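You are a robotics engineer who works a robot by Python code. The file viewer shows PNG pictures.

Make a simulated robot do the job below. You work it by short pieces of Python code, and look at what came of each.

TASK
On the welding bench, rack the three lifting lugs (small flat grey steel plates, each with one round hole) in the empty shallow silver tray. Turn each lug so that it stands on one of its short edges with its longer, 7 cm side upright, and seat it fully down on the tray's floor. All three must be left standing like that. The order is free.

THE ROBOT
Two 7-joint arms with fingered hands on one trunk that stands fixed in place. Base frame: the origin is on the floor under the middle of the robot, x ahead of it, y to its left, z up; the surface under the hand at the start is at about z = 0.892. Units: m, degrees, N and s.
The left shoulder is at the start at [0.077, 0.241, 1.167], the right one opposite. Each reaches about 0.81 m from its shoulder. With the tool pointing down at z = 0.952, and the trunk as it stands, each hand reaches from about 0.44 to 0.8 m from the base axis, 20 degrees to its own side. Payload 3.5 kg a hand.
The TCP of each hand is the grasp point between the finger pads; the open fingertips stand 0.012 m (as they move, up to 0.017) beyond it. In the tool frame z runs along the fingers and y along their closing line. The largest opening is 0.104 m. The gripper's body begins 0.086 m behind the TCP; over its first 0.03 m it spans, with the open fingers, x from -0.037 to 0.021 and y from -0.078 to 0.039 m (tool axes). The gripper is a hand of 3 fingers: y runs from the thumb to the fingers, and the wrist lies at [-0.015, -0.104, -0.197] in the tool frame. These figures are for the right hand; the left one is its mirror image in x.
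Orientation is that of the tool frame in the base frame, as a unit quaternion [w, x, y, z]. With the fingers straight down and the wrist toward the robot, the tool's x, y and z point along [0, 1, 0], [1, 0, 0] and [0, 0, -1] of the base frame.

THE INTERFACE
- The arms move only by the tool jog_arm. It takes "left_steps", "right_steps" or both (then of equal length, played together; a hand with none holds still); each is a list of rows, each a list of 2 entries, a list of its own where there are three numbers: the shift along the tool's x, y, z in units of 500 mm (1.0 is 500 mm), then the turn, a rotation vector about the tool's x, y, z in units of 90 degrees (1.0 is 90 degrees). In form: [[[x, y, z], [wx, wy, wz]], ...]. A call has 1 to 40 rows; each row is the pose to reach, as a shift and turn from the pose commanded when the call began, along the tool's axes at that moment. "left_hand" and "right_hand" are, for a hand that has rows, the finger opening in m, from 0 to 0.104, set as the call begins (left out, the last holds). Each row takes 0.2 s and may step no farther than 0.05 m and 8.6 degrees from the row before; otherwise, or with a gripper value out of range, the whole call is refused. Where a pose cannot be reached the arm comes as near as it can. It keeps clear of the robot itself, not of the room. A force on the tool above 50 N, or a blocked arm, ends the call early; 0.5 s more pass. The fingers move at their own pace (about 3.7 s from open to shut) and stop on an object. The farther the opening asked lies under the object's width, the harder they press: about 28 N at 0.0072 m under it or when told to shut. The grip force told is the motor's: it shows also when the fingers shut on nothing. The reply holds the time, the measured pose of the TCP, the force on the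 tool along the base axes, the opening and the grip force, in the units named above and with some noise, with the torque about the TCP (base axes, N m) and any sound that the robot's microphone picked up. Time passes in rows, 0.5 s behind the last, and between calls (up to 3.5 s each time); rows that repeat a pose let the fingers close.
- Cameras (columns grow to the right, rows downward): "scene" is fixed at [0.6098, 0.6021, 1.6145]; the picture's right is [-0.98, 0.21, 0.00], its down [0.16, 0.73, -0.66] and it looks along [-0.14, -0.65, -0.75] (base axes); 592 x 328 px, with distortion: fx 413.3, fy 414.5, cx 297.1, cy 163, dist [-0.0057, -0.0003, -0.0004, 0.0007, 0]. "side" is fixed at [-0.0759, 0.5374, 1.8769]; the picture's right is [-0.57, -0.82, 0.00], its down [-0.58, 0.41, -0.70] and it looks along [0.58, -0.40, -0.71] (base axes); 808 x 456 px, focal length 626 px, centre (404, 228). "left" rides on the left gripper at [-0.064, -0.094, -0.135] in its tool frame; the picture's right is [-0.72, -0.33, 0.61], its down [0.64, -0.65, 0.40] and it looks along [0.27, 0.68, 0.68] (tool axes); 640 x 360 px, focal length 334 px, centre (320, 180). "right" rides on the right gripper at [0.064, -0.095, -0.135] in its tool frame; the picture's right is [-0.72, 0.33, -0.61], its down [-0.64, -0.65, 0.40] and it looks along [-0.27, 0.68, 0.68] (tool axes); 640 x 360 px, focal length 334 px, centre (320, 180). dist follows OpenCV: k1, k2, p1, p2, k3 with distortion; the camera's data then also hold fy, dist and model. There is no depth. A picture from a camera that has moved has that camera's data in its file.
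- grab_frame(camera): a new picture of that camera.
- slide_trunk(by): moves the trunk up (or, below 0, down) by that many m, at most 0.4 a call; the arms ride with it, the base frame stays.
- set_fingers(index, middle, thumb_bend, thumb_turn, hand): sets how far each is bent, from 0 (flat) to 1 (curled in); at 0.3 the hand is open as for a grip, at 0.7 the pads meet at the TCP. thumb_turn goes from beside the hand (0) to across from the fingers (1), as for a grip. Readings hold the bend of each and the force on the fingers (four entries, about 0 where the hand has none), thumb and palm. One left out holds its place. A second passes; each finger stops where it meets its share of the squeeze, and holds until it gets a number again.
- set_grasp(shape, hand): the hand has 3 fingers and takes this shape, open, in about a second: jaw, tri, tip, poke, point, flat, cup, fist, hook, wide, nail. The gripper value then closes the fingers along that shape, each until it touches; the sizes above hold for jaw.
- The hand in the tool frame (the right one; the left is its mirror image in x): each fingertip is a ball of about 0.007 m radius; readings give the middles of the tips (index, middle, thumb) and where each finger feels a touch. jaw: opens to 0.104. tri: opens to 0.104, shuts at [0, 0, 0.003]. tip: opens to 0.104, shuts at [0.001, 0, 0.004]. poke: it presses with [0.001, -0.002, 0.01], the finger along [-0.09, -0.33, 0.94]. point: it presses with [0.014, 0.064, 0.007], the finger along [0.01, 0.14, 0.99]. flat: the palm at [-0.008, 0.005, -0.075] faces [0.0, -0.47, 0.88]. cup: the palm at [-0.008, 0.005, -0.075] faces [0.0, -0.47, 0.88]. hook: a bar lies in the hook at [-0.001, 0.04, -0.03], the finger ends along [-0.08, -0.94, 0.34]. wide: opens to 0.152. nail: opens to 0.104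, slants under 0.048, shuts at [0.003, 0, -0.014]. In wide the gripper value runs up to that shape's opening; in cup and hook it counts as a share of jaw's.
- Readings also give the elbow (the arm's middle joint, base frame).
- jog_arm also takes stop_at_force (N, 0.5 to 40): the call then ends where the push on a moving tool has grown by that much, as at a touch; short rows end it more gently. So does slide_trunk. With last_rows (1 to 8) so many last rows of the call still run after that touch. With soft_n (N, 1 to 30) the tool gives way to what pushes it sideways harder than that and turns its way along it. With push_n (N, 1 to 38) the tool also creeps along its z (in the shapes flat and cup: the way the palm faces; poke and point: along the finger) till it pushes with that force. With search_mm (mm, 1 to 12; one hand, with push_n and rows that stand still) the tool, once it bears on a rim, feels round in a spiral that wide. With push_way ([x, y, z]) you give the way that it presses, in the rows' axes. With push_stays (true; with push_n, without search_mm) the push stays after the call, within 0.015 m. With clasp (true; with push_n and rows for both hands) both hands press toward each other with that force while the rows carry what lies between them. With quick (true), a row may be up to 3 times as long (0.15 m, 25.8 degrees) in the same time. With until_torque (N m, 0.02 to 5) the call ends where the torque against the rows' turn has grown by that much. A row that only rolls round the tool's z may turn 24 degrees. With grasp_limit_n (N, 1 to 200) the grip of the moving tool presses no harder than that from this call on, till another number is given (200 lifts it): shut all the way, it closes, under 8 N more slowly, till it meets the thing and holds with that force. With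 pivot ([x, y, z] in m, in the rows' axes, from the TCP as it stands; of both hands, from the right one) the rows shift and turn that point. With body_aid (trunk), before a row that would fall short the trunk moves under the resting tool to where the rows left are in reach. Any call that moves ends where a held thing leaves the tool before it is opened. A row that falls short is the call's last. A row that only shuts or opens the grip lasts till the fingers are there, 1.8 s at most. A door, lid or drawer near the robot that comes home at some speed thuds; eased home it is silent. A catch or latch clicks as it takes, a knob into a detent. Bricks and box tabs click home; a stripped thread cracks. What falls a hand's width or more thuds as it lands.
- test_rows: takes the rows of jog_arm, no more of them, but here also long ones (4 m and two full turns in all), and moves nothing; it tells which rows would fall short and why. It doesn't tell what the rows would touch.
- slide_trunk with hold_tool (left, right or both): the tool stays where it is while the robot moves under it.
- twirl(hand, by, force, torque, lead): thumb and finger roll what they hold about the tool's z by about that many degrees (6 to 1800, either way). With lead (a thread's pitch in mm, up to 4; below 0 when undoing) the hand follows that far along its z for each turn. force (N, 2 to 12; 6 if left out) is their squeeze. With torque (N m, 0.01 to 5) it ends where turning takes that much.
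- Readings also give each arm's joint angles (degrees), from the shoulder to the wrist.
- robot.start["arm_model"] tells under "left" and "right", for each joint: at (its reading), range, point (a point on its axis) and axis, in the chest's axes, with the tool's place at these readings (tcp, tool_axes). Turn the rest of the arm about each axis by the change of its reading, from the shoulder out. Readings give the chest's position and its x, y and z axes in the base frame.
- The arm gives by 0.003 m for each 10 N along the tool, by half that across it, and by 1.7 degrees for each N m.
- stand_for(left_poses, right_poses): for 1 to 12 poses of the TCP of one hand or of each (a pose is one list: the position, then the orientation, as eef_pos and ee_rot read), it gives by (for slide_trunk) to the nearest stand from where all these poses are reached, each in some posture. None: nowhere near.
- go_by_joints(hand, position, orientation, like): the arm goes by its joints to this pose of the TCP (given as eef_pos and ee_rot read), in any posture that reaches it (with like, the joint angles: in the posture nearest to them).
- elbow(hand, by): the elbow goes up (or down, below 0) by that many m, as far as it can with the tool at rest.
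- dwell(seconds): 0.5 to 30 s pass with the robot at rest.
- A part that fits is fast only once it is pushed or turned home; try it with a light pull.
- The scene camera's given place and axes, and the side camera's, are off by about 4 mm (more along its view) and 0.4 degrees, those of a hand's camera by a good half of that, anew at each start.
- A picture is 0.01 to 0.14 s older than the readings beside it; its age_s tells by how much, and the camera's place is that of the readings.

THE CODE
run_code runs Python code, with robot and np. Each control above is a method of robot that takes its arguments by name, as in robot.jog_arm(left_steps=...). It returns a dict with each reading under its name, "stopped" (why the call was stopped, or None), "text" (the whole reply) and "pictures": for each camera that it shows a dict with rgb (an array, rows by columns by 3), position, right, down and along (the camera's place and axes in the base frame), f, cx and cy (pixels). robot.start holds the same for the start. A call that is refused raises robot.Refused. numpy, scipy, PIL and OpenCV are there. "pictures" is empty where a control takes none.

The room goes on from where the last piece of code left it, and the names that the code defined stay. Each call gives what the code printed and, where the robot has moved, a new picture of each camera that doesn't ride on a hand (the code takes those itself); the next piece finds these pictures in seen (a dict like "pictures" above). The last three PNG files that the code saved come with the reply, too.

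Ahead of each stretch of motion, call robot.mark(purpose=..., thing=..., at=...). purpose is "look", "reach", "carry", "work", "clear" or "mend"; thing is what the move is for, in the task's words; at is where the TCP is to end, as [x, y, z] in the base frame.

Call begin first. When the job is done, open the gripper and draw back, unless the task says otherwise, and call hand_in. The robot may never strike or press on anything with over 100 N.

Request:
begin()

```text
The code runs in /workdir/runs/start0.
clock: 0.0
left_eef_pos: [0.4223, 0.3784, 1.1102]
left_ee_rot: [0.0, 0.708, 0.707, -0.001]
left_ft_force: [0.2, 0.3, -0.5]
left_ft_torque: [0.01, 0.01, -0.04]
left_finger_gap: 0.1034
left_gripper_force: 0.1
left_shape: jaw
left_bend: [0.3, 0.3, 0.3, 0.97]
left_finger forces: [0.1, 0.0, 0.0, 0.0, 0.1, 0.1]
left_fingertips: [[-0.0058, 0.0587, 0.0029], [0.0111, 0.059, 0.004], [0.0006, -0.0592, 0.0013]]
left_joint angles: [52.3, 72.5, -3.0, 125.2, 77.5, -102.7, 35.2]
left_elbow: [0.1603, 0.5299, 1.1208]
right_eef_pos: [0.5599, -0.0353, 1.1296]
right_ee_rot: [0.0, 0.707, 0.707, 0.0]
right_ft_force: [0.6, -0.6, 0.6]
right_ft_torque: [0.03, 0.02, -0.04]
right_finger_gap: 0.1033
right_gripper_force: 0.0
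right_shape: jaw
right_bend: [0.3, 0.3, 0.3, 0.97]
right_finger forces: [0.0, 0.0, 0.1, 0.0, 0.0, 0.0]
right_fingertips: [[0.0059, 0.0579, 0.0028], [-0.0106, 0.0589, 0.004], [-0.0004, -0.0591, 0.002]]
right_joint angles: [107.7, 15.5, -71.0, 89.3, -117.8, 99.2, -113.2]
right_elbow: [0.3719, -0.2949, 1.2207]
trunk travel left (down, up): [-0.264, 0.49]
chest position: [0.056, -0.0001, 1.1704]
chest axes: [[0.9875, 0.0, -0.1578], [0.0, 1.0, 0.0], [0.1578, 0.0, 0.9875]]
at 0 s; pictures: scene, side
```

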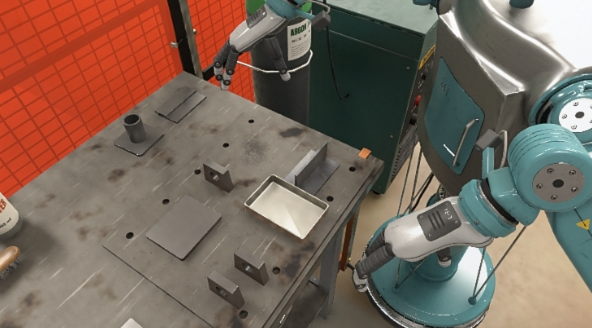

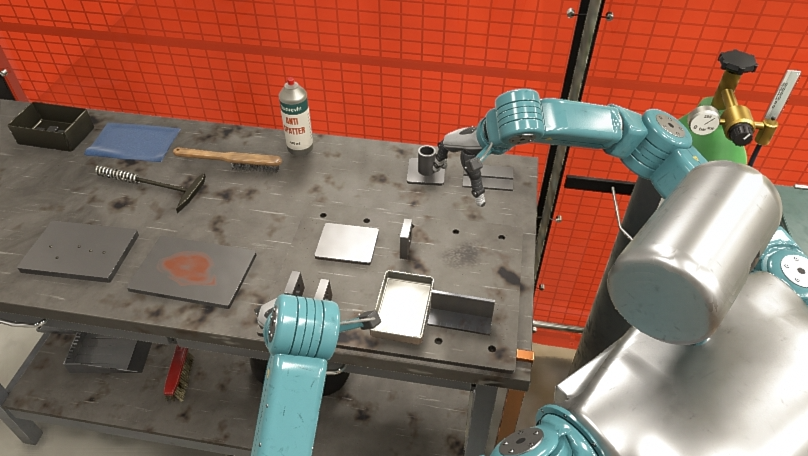

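```python
from PIL import Image
import cv2, json
print(robot.start.keys())
print(robot.start['arm_model'])
P=robot.start['pictures']
for k,v in P.items():
    print(k,{a:b for a,b in v.items() if a!='rgb'})
def crop(p,box,s,name):
    im=Image.fromarray(p['rgb'].astype(np.uint8)).crop(box)
    im=im.resize((im.width*s,im.height*s),Image.BICUBIC); im.save(name)
crop(P['scene'],(170,130,370,328),5,'a.png')
crop(P['side'],(260,190,520,360),5,'b.png')
```

```text
dict_keys(['stopped', 'text', 'clock', 'left_eef_pos', 'left_ee_rot', 'left_ft_force', 'left_ft_torque', 'left_finger_gap', 'left_gripper_force', 'left_shape', 'left_bend', 'left_finger forces', 'left_fingertips', 'left_joint angles', 'left_elbow', 'right_eef_pos', 'right_ee_rot', 'right_ft_force', 'right_ft_torque', 'right_finger_gap', 'right_gripper_force', 'right_shape', 'right_bend', 'right_finger forces', 'right_fingertips', 'right_joint angles', 'right_elbow', 'trunk travel left (down, up)', 'chest position', 'chest axes', 'pictures', 'arm_model'])
{'left': {'at': [52.27, 72.53, -3.03, 125.17, 77.51, -102.65, 35.2], 'range': [[-66.0, 170.0], [-23.0, 147.0], [-147.0, 147.0], [2.0, 144.0], [-164.0, 164.0], [-115.0, 115.0], [-172.0, 172.0]], 'point': [[0.02, 0.1735, 0.0], [0.02, 0.2405, 0.0], [0.0415, 0.3268, -0.0166], [0.1103, 0.5277, -0.0336], [0.1619, 0.4998, 0.0393], [0.2367, 0.3933, 0.1768], [0.2764, 0.3933, 0.1386]], 'axis': [[0.0, -1.0, 0.0], [0.612, 0.0, 0.7909], [-0.2375, -0.9539, 0.1838], [0.721, -0.2999, -0.6247], [-0.3953, 0.5625, -0.7262], [-0.3998, -0.8171, -0.4153], [-0.7203, -0.0001, 0.6937]], 'slides': [False, False, False, False, False, False, False], 'tcp': [0.371, 0.3782, -0.0015], 'tool_axes': [[-0.0001, 1.0, 0.0], [0.9875, 0.0001, 0.1578], [0.1578, 0.0, -0.9875]]}, 'right': {'at': [107.68,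 15.52, -70.98, 89.26, -117.81, 99.23, -113.17], 'range': [[-66.0, 170.0], [-23.0, 147.0], [-147.0, 147.0], [2.0, 144.0], [-164.0, 164.0], [-115.0, 115.0], [-172.0, 172.0]], 'point': [[0.02, -0.1735, 0.0], [0.02, -0.2405, 0.0], [0.1031, -0.2647, 0.0265], [0.301, -0.295, 0.0994], [0.341, -0.2222, 0.1425], [0.3701, -0.0504, 0.2165], [0.4097, -0.0504, 0.1783]], 'axis': [[0.0, -1.0, 0.0], [0.3036, 0.0, -0.9528], [0.9181, -0.2675, 0.2926], [-0.3701, -0.3141, 0.8743], [0.1538, 0.9074, 0.3911], [-0.6377, 0.3934, -0.6622], [0.7203, 0.0, -0.6937]], 'slides': [False, False, False, False, False, False, False], 'tcp': [0.5044, -0.0353, 0.0382], 'tool_axes': [[0.0, 1.0, 0.0], [0.9875, 0.0, 0.1578], [0.1578, 0.0, -0.9875]]}}
scene {'position': array([0.6098, 0.6021, 1.6145]), 'right': array([-0.9781,  0.2082,  0.    ]), 'down': array([ 0.156 ,  0.7329, -0.6622]), 'along': array([-0.1379, -0.6477, -0.7493]), 'f': 413.3, 'cx': 297.1, 'cy': 163.0, 'fy': 414.5, 'dist': array([-0.0057, -0.0003, -0.0004,  0.0007,  0.    ]), 'model': 'radial', 'age_s': 0.115}
right {'position': array([0.4658, 0.0295, 1.2629]), 'right': array([ 0.3259, -0.7197,  0.6131]), 'down': array([-0.6535, -0.6401, -0.404 ]), 'along': array([ 0.6831, -0.2689, -0.6789]), 'f': 333.8, 'cx': 320.0, 'cy': 180.0, 'age_s': 0.124}
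left {'position': array([0.3277, 0.3144, 1.2455]), 'right': array([-0.3262, -0.7199, -0.6126]), 'down': array([-0.6535,  0.6401, -0.4041]), 'along': array([ 0.683 ,  0.2685, -0.6792]), 'f': 333.8, 'cx': 320.0, 'cy': 180.0, 'age_s': 0.11}
side {'position': array([-0.0759,  0.5374,  1.8769]), 'right': array([-0.575 , -0.8181,  0.    ]), 'down': array([-0.5812,  0.4085, -0.7038]), 'along': array([ 0.5758, -0.4047, -0.7104]), 'f': 626.4, 'cx': 404.0, 'cy': 228.0, 'age_s': 0.116}
at 0 s; pictures: a.png, b.png
```

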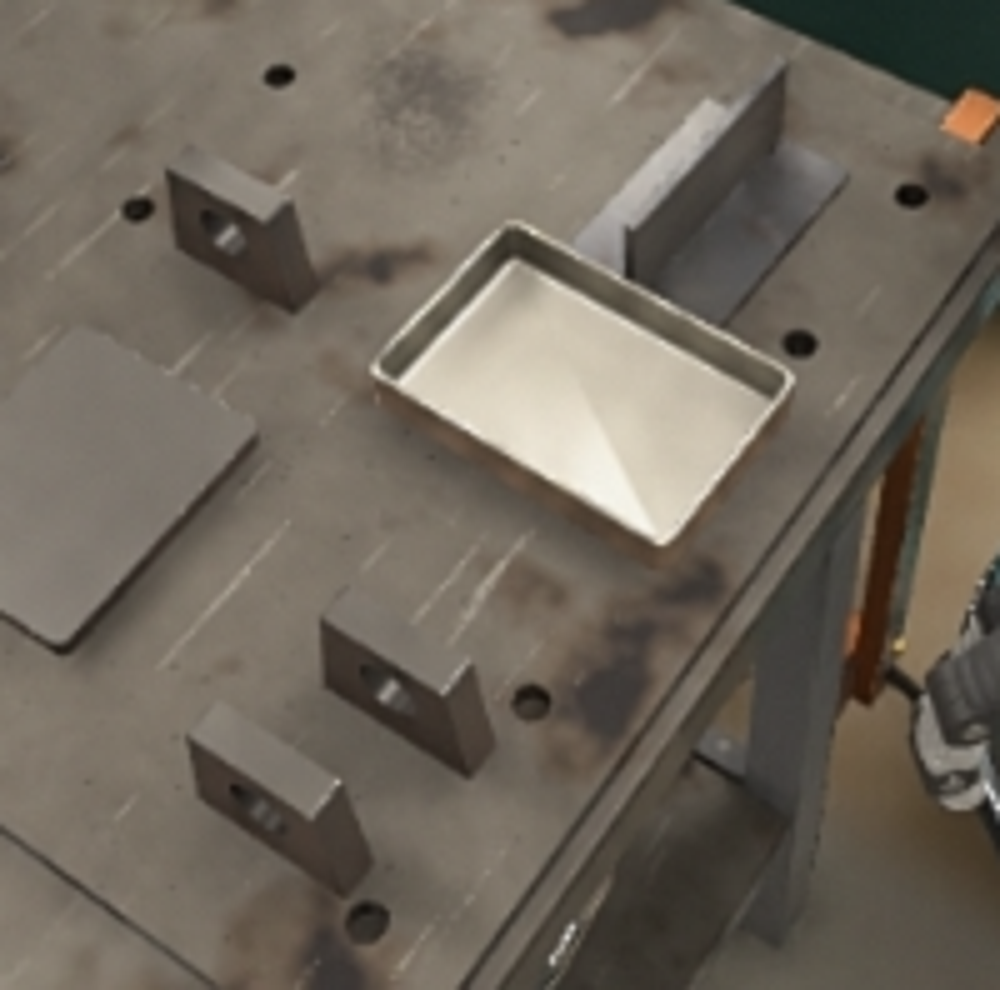

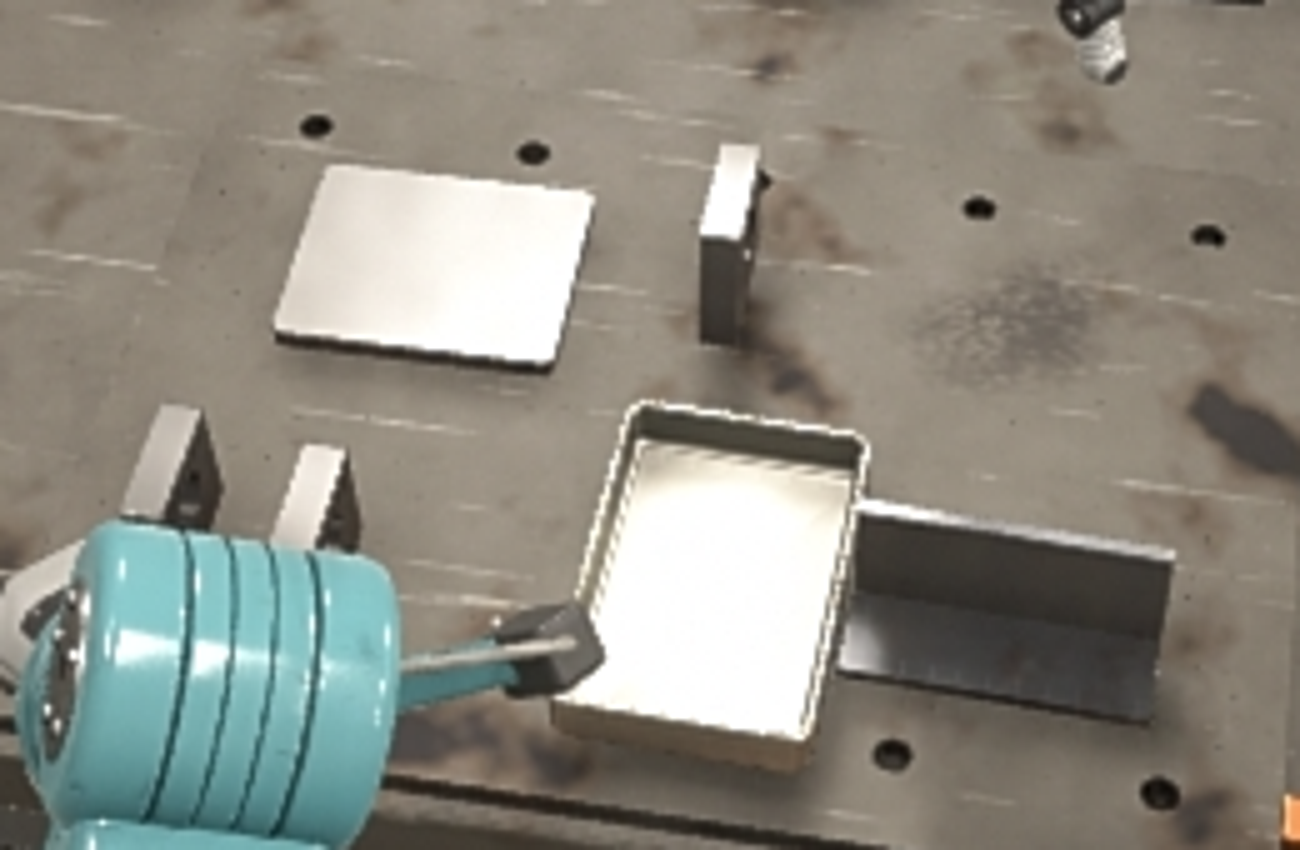

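```python
Image.fromarray(P['left']['rgb']).resize((1280,720),Image.BICUBIC).save('a.png')
Image.fromarray(P['right']['rgb']).resize((1280,720),Image.BICUBIC).save('b.png')
def ray(p,u,v):
    x=(u-p['cx'])/p['f']; y=(v-p['cy'])/p.get('fy',p['f'])
    if 'dist' in p:
        K=np.array([[p['f'],0,p['cx']],[0,p['fy'],p['cy']],[0,0,1]])
        x,y=cv2.undistortPoints(np.array([[[u,v]]],float),K,np.array(p['dist']))[0,0]
    d=np.array(p['right'])*x+np.array(p['down'])*y+np.array(p['along'])
    return np.array(p['position']),d/np.linalg.norm(d)
def onz(p,u,v,z):
    o,d=ray(p,u,v); return o+d*(z-o[2])/d[2]
def tri(*obs):
    A=np.zeros((3,3));b=np.zeros(3);rs=[]
    for p,u,v in obs:
        o,d=ray(p,u,v);M=np.eye(3)-np.outer(d,d);A+=M;b+=M@o;rs.append((o,M))
    X=np.linalg.solve(A,b)
    return X,[float(np.linalg.norm(M@(X-o))) for o,M in rs]
def proj(p,X):
    X=np.atleast_2d(X)-p['position']
    x=X@p['right']/(X@p['along']);y=X@p['down']/(X@p['along'])
    if 'dist' in p:
        k1,k2,p1,p2,k3=p['dist'];r2=x*x+y*y;k=1+k1*r2+k2*r2*r2
        x,y=x*k+2*p1*x*y+p2*(r2+2*x*x),y*k+p1*(r2+2*y*y)+2*p2*x*y
    return np.stack([x*p['f']+p['cx'],y*p.get('fy',p['f'])+p['cy']],1)
np.set_printoptions(precision=4,suppress=True)
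sc=lambda u,v:(P['scene'],170+u/5,130+v/5)
sd=lambda u,v:(P['side'],260+u/5,190+v/5)
for n,a,b in [('hole',(280,75),(980,208)),('hole2',(800,343),(892,754)),('hole3',(911,195),(1160,793)),('lugA top near-left',(268,222),(700,236)),('lugA top near-right',(293,198),(743,238)),('lugA top far-left',(165,168),(722,146)),('lugA bottom',(296,312),(700,342)),
 ('tray1',(372,372),(635,402)),('tray2',(513,220),(868,438)),('tray3',(797,378),(808,740)),('tray4',(662,548),(553,700))]:
    print(n,tri(sc(*a),sd(*b)))
```

```text
hole (array([ 0.6332, -0.0978,  0.9106]), [0.000773409682300445, 0.0007734096823005238])
hole2 (array([0.4325, 0.1029, 0.9077]), [0.0008829194487676822, 0.0008829194487676988])
hole3 (array([0.3623, 0.0336, 0.9081]), [0.0011156261301076872, 0.0011156261301076])
lugA top near-left (array([0.644 , 0.0415, 0.9676]), [0.0004348375307040825, 0.00043483753070405604])
lugA top near-right (array([0.6331, 0.0285, 0.9666]), [0.0014822561645091948, 0.0014822561645092996])
lugA top far-left (array([0.6833, 0.0026, 0.966 ]), [0.00035500062494069957, 0.0003550006249406589])
lugA bottom (array([0.6399, 0.0445, 0.9099]), [0.0001824726597387764, 0.00018247265973888135])
tray1 (array([0.6123, 0.096 , 0.9303]), [0.00159629402395628, 0.0015962940239565057])
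tray2 (array([0.5427, 0.032 , 0.9332]), [0.0008042219177221607, 0.0008042219177220558])
tray3 (array([0.4436, 0.1341, 0.9288]), [0.0012826214394675488, 0.0012826214394674727])
tray4 (array([0.5139, 0.1985, 0.9256]), [0.0007838700593921003, 0.0007838700593921342])
at 0 s; pictures: a.png, b.png
```

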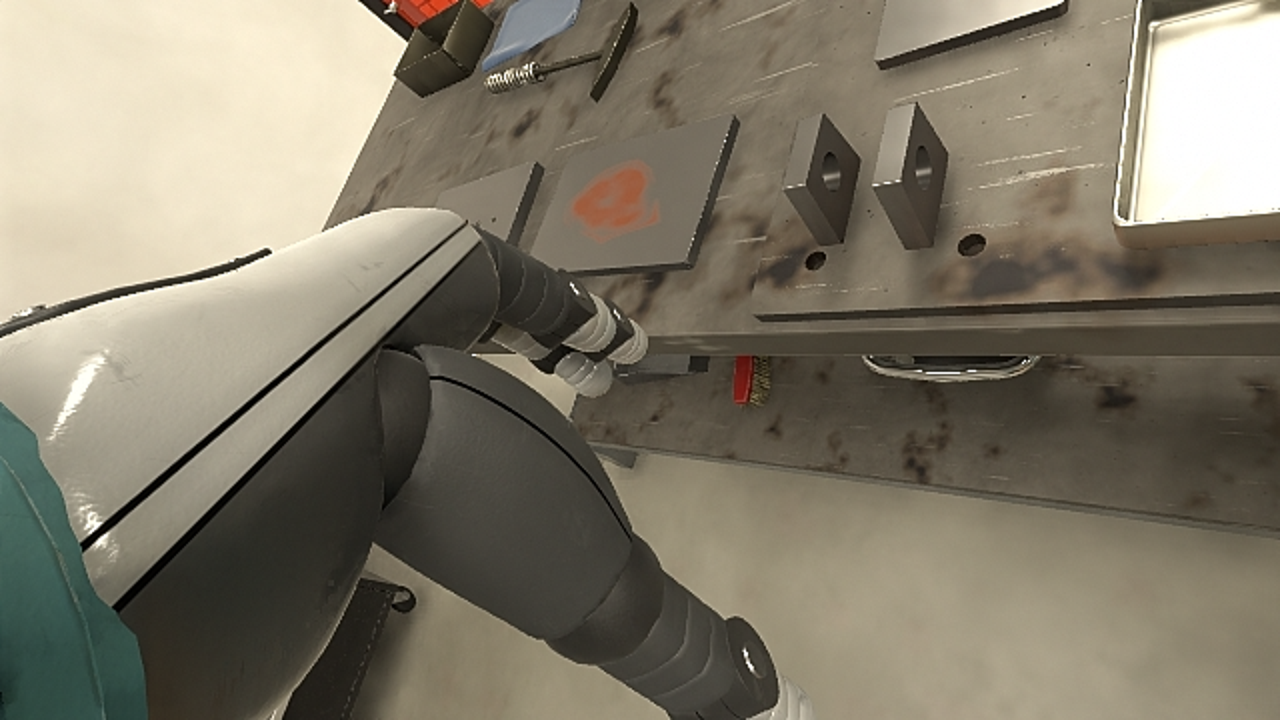

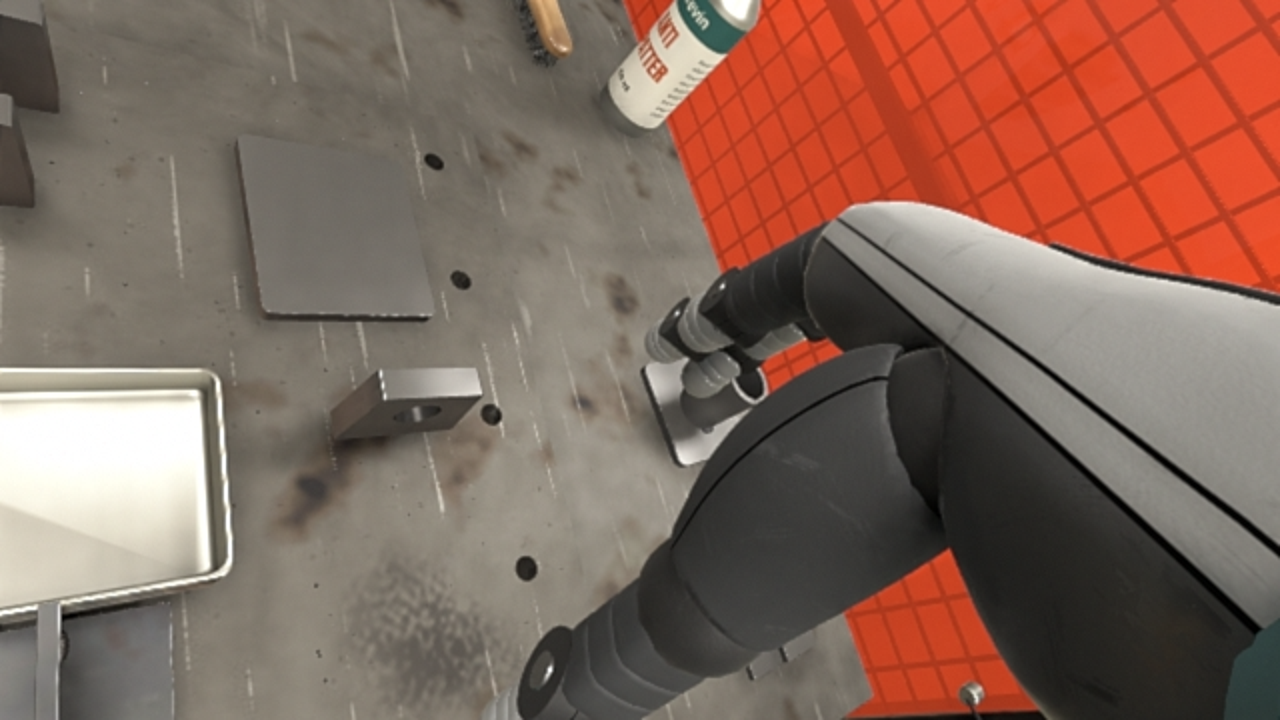

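```python
def grab(cam,n=4):
    ims=[]
    for i in range(n):
        r=robot.grab_frame(camera=cam); p=r['pictures'][cam]; ims.append(p['rgb'].astype(float))
    p=dict(p); p['rgb']=np.mean(ims,0); return p
Q={c:grab(c,5) for c in ['scene','side','left','right']}
from PIL import ImageDraw
def zoom(p,box,s,name=None,gamma=1.0,pts=None,lines=None,grid=True):
    a=np.clip(p['rgb'],0,255)/255.
    a=(a**gamma*255).astype(np.uint8)
    im=Image.fromarray(a).crop(box); im=im.resize((im.width*s,im.height*s),Image.BICUBIC)
    d=ImageDraw.Draw(im)
    if grid:
      for u in range((box[0]+9)//10*10,box[2],10):
        d.line([((u-box[0])*s,0),((u-box[0])*s,8)],fill='yellow'); d.text(((u-box[0])*s+2,8),str(u),fill='yellow')
      for v in range((box[1]+9)//10*10,box[3],10):
        d.line([(0,(v-box[1])*s),(8,(v-box[1])*s)],fill='yellow'); d.text((10,(v-box[1])*s-4),str(v),fill='yellow')
    T=lambda q:((q[0]-box[0])*s,(q[1]-box[1])*s)
    for q in (pts if pts is not None else []):
        x,y=T(q); d.ellipse([x-2,y-2,x+2,y+2],outline='red')
    for a_,b_ in (lines or []): d.line([T(a_),T(b_)],fill=(0,255,0))
    if name: im.save(name)
    return im
zoom(Q['left'],(380,40,500,135),10,'a.png',0.8)
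zoom(Q['right'],(150,165,270,240),10,'b.png',0.8)
zoom(Q['scene'],(195,235,295,320),11,'c.png',0.8)
for c in Q: print(c,Q[c]['position'],Q[c]['along'])
```

```text
scene [0.6098 0.6021 1.6145] [-0.1379 -0.6477 -0.7493]
side [-0.0759  0.5374  1.8769] [ 0.5758 -0.4047 -0.7104]
left [0.3277 0.3144 1.2455] [ 0.683   0.2685 -0.6792]
right [0.4658 0.0295 1.2629] [ 0.6831 -0.2689 -0.6789]
at 0 s; pictures: a.png, b.png, c.png
```

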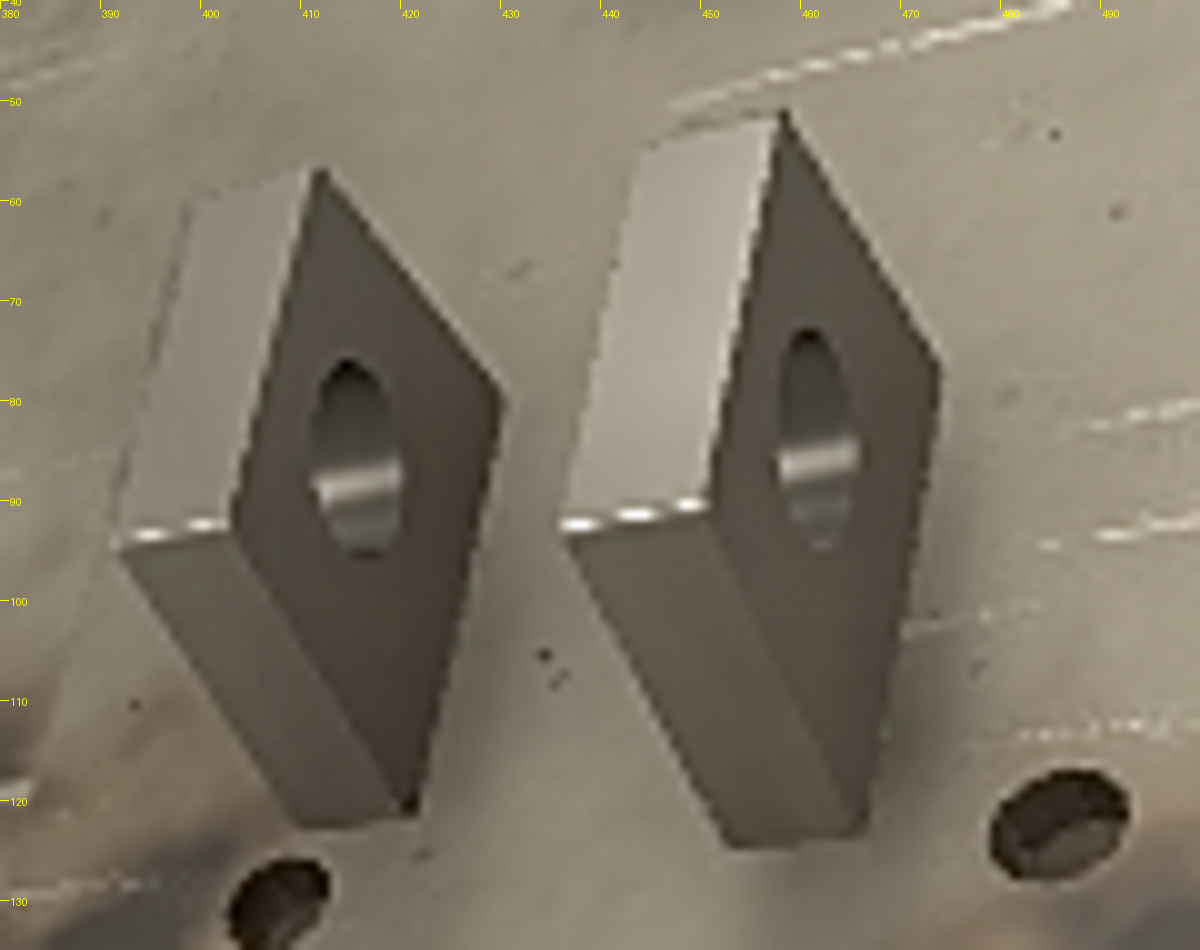

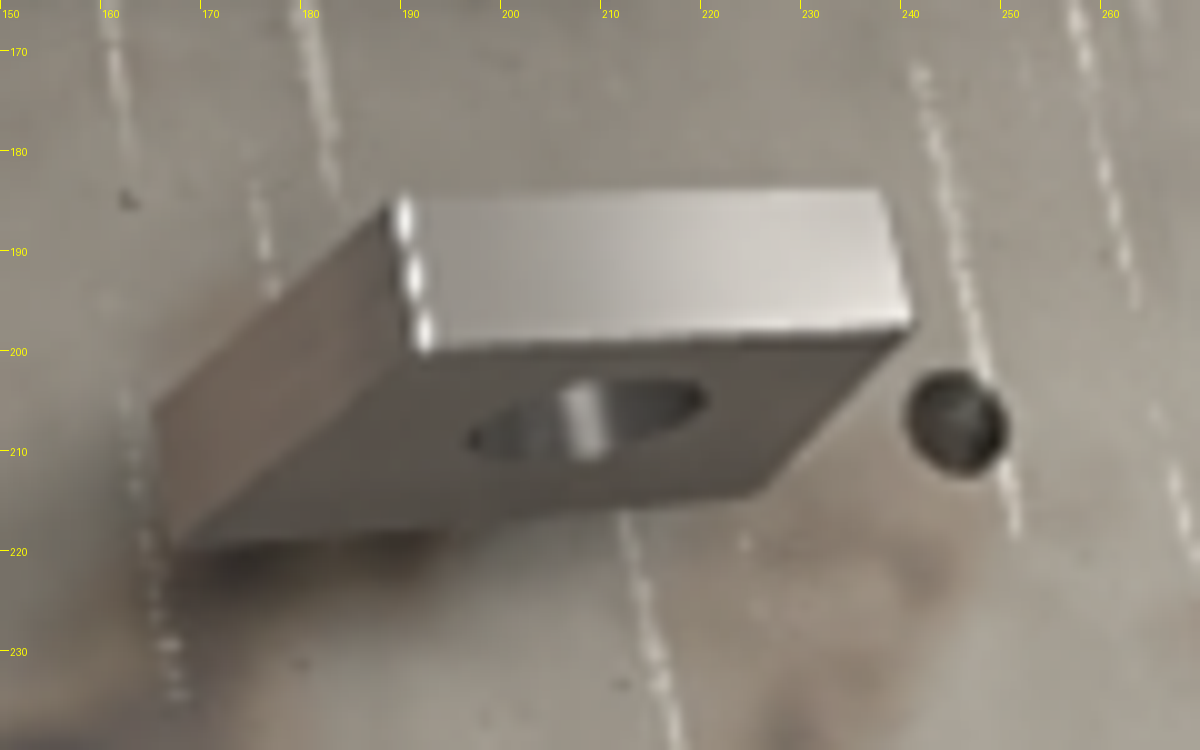

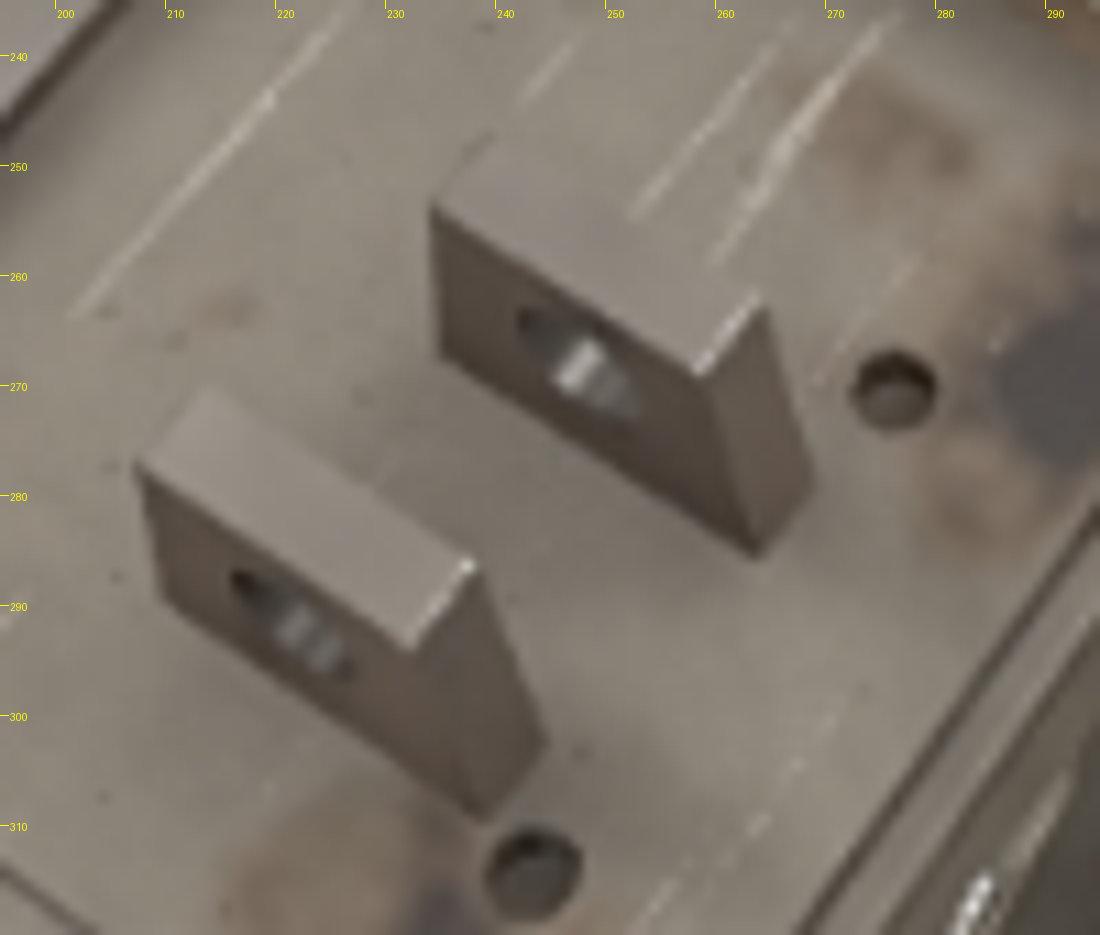

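```python
zoom(Q['scene'],(185,150,255,200),14,'a.png',0.8)
zoom(Q['side'],(380,210,430,268),16,'b.png',0.8)
zoom(Q['side'],(275,260,345,310),14,'c.png',0.8)
```

```text
at 0 s; pictures: a.png, b.png, c.png
```

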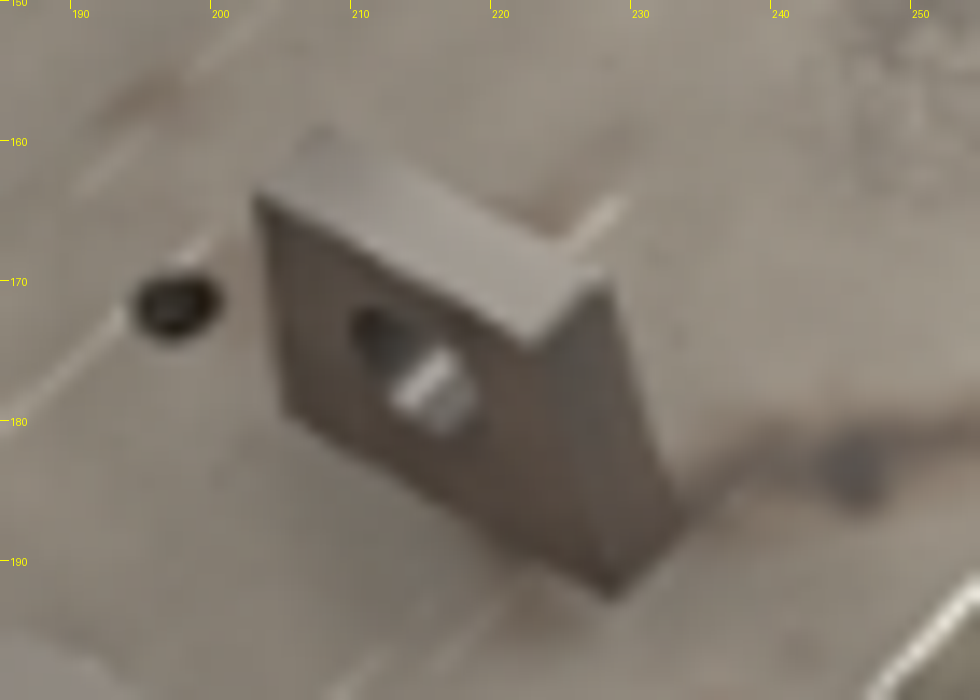

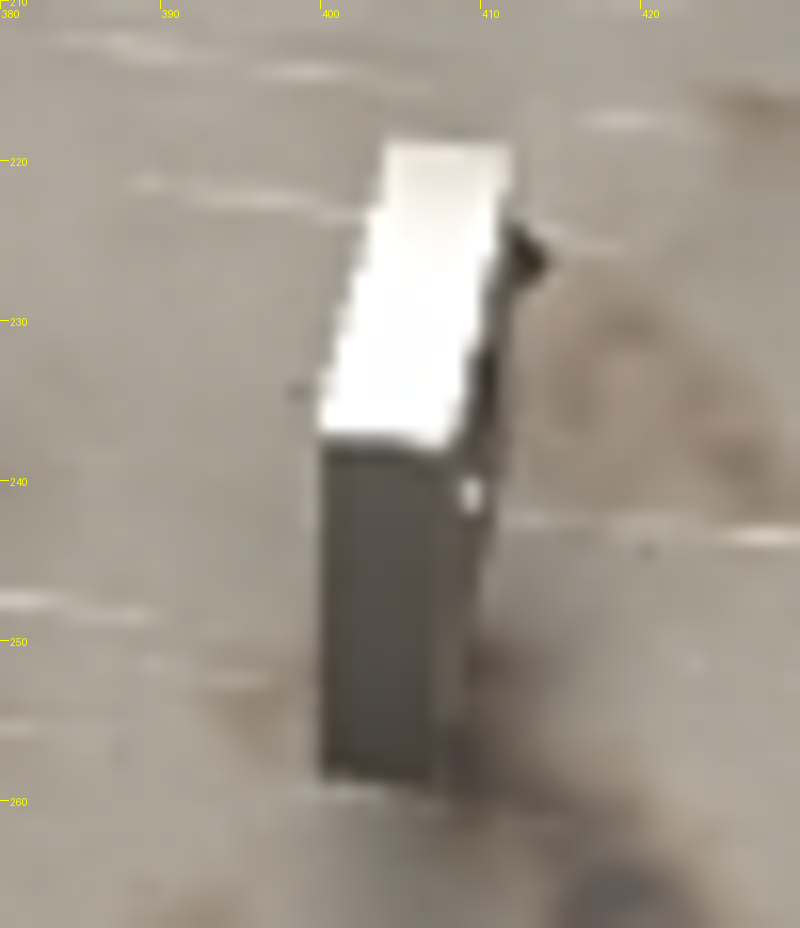

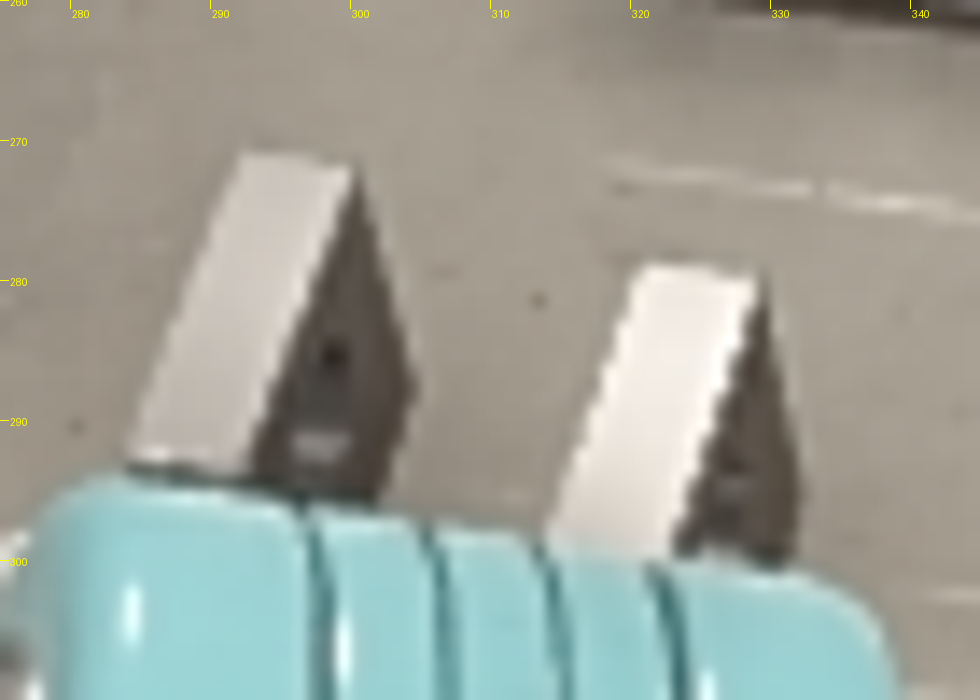

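```python
from scipy.optimize import least_squares
from scipy.spatial.transform import Rotation as Rot
obs={}
def add(pre,cam,d):
    for k,v in d.items(): obs.setdefault(pre+k,{})[cam]=v
add('A','scene',dict(TFL=(203.2,163.7),TFR=(208.3,159.0),TNL=(222.8,174.8),TNR=(228.6,169.8),BFL=(205.3,179.4),BNL=(228.8,193.1),BNR=(234,187.2)))
add('A','side',dict(TFL=(404.2,218.7),TFR=(412,219.1),TNL=(399.9,237.0),TNR=(408.1,238.0),BNL=(400,258.8),BNR=(407.5,259.5)))
add('A','right',dict(TNL=(189.5,184.5),TNR=(192,200.2),TFL=(237.8,183.8),TFR=(241.3,197.7),BNL=(165,205.7),BNR=(167.5,220),BFR=(225.5,214.3)))
add('B','scene',dict(TFL=(234,253.4),TNL=(258.4,269.2),TNR=(264.4,261.8),BFL=(235,267.3),BNL=(263.8,286),BNR=(269.2,278.8)))
add('B','left',dict(TFL=(444.3,54.8),TFR=(458.3,51),TNL=(436,92.8),TNR=(451,90.3),BNL=(452.5,125),BNR=(466.6,123.3),BFR=(474.3,76.8)))
add('B','side',dict(TFL=(320.8,278.7),TFR=(329.5,279.5)))
add('C','scene',dict(TFL=(207.2,277),TFR=(213.5,270),TNL=(232.2,294.2),TNR=(238.3,286),BFL=(209.8,289.4),BNL=(239,310),BNR=(244.8,302.3)))
add('C','left',dict(TFL=(399,60.3),TFR=(412,56.7),TNL=(391.3,94.3),TNR=(403.2,92),BNL=(409.8,123),BNR=(421.7,121.5),BFR=(430.5,79.8)))
add('C','side',dict(TFL=(292.2,270.8),TFR=(300.5,271.8),TNL=(284,293),TNR=(292.8,294.3),BFR=(304.8,287.5)))
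def blob(p,u,v,r):
    g=p['rgb'].mean(2); u0,v0=int(round(u)),int(round(v))
    for it in range(2):
        sub=g[v0-r:v0+r+1,u0-r:u0+r+1]; bg=np.median(np.r_[sub[0],sub[-1],sub[:,0],sub[:,-1]])
        w=np.clip((bg*0.85-sub)/(bg*0.2),0,1)
        yy,xx=np.mgrid[v0-r:v0+r+1,u0-r:u0+r+1]
        uu,vv=(w*xx).sum()/w.sum()+.5,(w*yy).sum()/w.sum()+.5
        u0,v0=int(uu),int(vv)
    return (uu,vv)
H={'h1':dict(scene=(197.7,171.7),right=(245.7,207.3)),'h2':dict(scene=(276.3,270.4),left=(486,122.5)),'h3':dict(scene=(243.5,314.3),left=(408,130.7)),
 'h4':dict(scene=(226,145),side=(456,231.6),right=(263,284)),'h5':dict(scene=(330,198.6),side=(438.4,340.8)),'h6':dict(scene=(352.2,169),side=(492,348.6)),
 'h7':dict(scene=(165.5,201.5),side=(366.7,220.6),right=(230,140)),'h8':dict(scene=(130,235.5),side=(323.3,215.2),right=(217,80.5)),'h9':dict(scene=(251,121),side=(501.7,237.2))}
for k,d in H.items():
    obs[k]={}
    for c,uv in d.items():
        b=blob(Q[c],*uv,{'scene':6,'side':6,'left':10,'right':8}[c]) if k not in('h3','h1','h6') else uv
        obs[k][c]=b; print(k,c,uv,np.round(b,2))
cams=['scene','side','left','right']
def pert(p,x):
    q=dict(p);R=Rot.from_rotvec(x[3:]).as_matrix()
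    q['position']=p['position']+x[:3]
    for k in['right','down','along']: q[k]=R@p[k]
    return q
names=[k for k in obs if len(obs[k])>1]
X0=np.array([tri(*[(Q[c],*uv) for c,uv in obs[k].items()])[0] for k in names])
sig={'scene':(0.003,0.005),'side':(0.003,0.005),'left':(0.0017,0.003),'right':(0.0017,0.003)}
def res(x):
    C={c:pert(Q[c],x[6*i:6*i+6]) for i,c in enumerate(cams)}
    X=x[24:].reshape(-1,3);r=[]
    for i,c in enumerate(cams): r+=list(x[6*i:6*i+3]/sig[c][0])+list(x[6*i+3:6*i+6]/sig[c][1])
    for k,Xk in zip(names,X):
        for c,uv in obs[k].items(): r+=list((proj(C[c],Xk)[0]-uv)/0.35)
    zs=np.array([Xk[2] for k,Xk in zip(names,X) if k[0]=='h' or k[1]=='B'])
    r+=list((zs-zs.mean())/0.0005)
    return np.array(r)
s=least_squares(res,np.r_[np.zeros(24),X0.ravel()])
print(s.cost*2/len(s.fun)); print(s.x[:24].reshape(4,6))
C={c:pert(Q[c],s.x[6*i:6*i+6]) for i,c in enumerate(cams)}
XX=dict(zip(names,s.x[24:].reshape(-1,3)))
zb=np.mean([XX[k][2] for k in names if k[0]=='h'])
for k in obs:
    if k not in XX:
        c,uv=list(obs[k].items())[0]; XX[k]=onz(C[c],*uv,zb)
for k in sorted(XX): print(k,XX[k])
```

```text
h1 scene (197.7, 171.7) [197.7 171.7]
h1 right (245.7, 207.3) [245.7 207.3]
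h2 scene (276.3, 270.4) [277.51 270.62]
h2 left (486, 122.5) [486.96 124.18]
h3 scene (243.5, 314.3) [243.5 314.3]
h3 left (408, 130.7) [408.  130.7]
h4 scene (226, 145) [225.9 145.3]
h4 side (456, 231.6) [456.   231.73]
h4 right (263, 284) [263.33 284.36]
h5 scene (330, 198.6) [329.88 198.88]
h5 side (438.4, 340.8) [438.66 341.04]
h6 scene (352.2, 169) [352.2 169. ]
h6 side (492, 348.6) [492.  348.6]
h7 scene (165.5, 201.5) [165.85 201.69]
h7 side (366.7, 220.6) [366.66 220.72]
h7 right (230, 140) [230.43 140.17]
h8 scene (130, 235.5) [129.81 235.46]
h8 side (323.3, 215.2) [323.3  215.38]
h8 right (217, 80.5) [217.06  80.96]
h9 scene (251, 121) [251.25 121.32]
h9 side (501.7, 237.2) [501.67 237.18]
0.2330780520602418
[[ 0.0015 -0.0012 -0.0037  0.0021 -0.0013  0.0051]
 [-0.0012  0.0009  0.0009  0.0013  0.0034 -0.0042]
 [-0.0003  0.0001  0.0016 -0.0009 -0.003  -0.001 ]
 [ 0.0002  0.     -0.0007  0.0003 -0.0006  0.0013]]
ABFL [ 0.6949 -0.0142  0.89  ]
ABFR [ 0.6844 -0.0246  0.89  ]
ABNL [0.6463 0.0356 0.8902]
ABNR [0.6344 0.0234 0.8905]
ATFL [ 0.6897 -0.0072  0.9493]
ATFR [ 0.6784 -0.0195  0.9491]
ATNL [0.6516 0.0311 0.949 ]
ATNR [0.6391 0.0193 0.9492]
BBFL [0.6524 0.214  0.89  ]
BBFR [0.6424 0.2017 0.89  ]
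BBNL [0.6046 0.2625 0.8903]
BBNR [0.5928 0.2504 0.8903]
BTFL [0.6479 0.2189 0.9491]
BTFR [0.6386 0.2063 0.9469]
BTNL [0.6096 0.2574 0.9491]
BTNR [0.5972 0.2455 0.9493]
CBFL [0.7024 0.2487 0.89  ]
CBFR [0.6922 0.2374 0.8901]
CBNL [0.6545 0.2979 0.8903]
CBNR [0.6426 0.2856 0.8902]
CTFL [0.6973 0.2556 0.9502]
CTFR [0.6865 0.2426 0.9484]
CTNL [0.659  0.2931 0.9488]
CTNR [0.6471 0.2811 0.9488]
h1 [ 0.7107 -0.0407  0.8901]
h2 [0.5739 0.2366 0.8899]
h3 [0.647  0.3067 0.8899]
h4 [ 0.6398 -0.1118  0.8899]
h5 [0.4345 0.0948 0.8901]
h6 [0.3635 0.024  0.8902]
h7 [0.7818 0.0304 0.89  ]
h8 [0.8528 0.1012 0.8901]
h9 [ 0.5689 -0.1819  0.8901]
at 0 s; pictures: none, as the robot has not moved
```

```python
zoom(Q['scene'],(235,135,350,250),9,'a.png',1.0)
zoom(Q['side'],(362,262,502,352),9,'b.png',1.0)
im1=zoom(Q['left'],(540,0,640,135),6,None,1.0); im2=zoom(Q['right'],(0,170,130,360),5,None,1.0)
im=Image.new('RGB',(im1.width+im2.width,max(im1.height,im2.height)));im.paste(im1,(0,0));im.paste(im2,(im1.width,0));im.save('c.png')
```

```text
at 0 s; pictures: a.png, b.png, c.png
```

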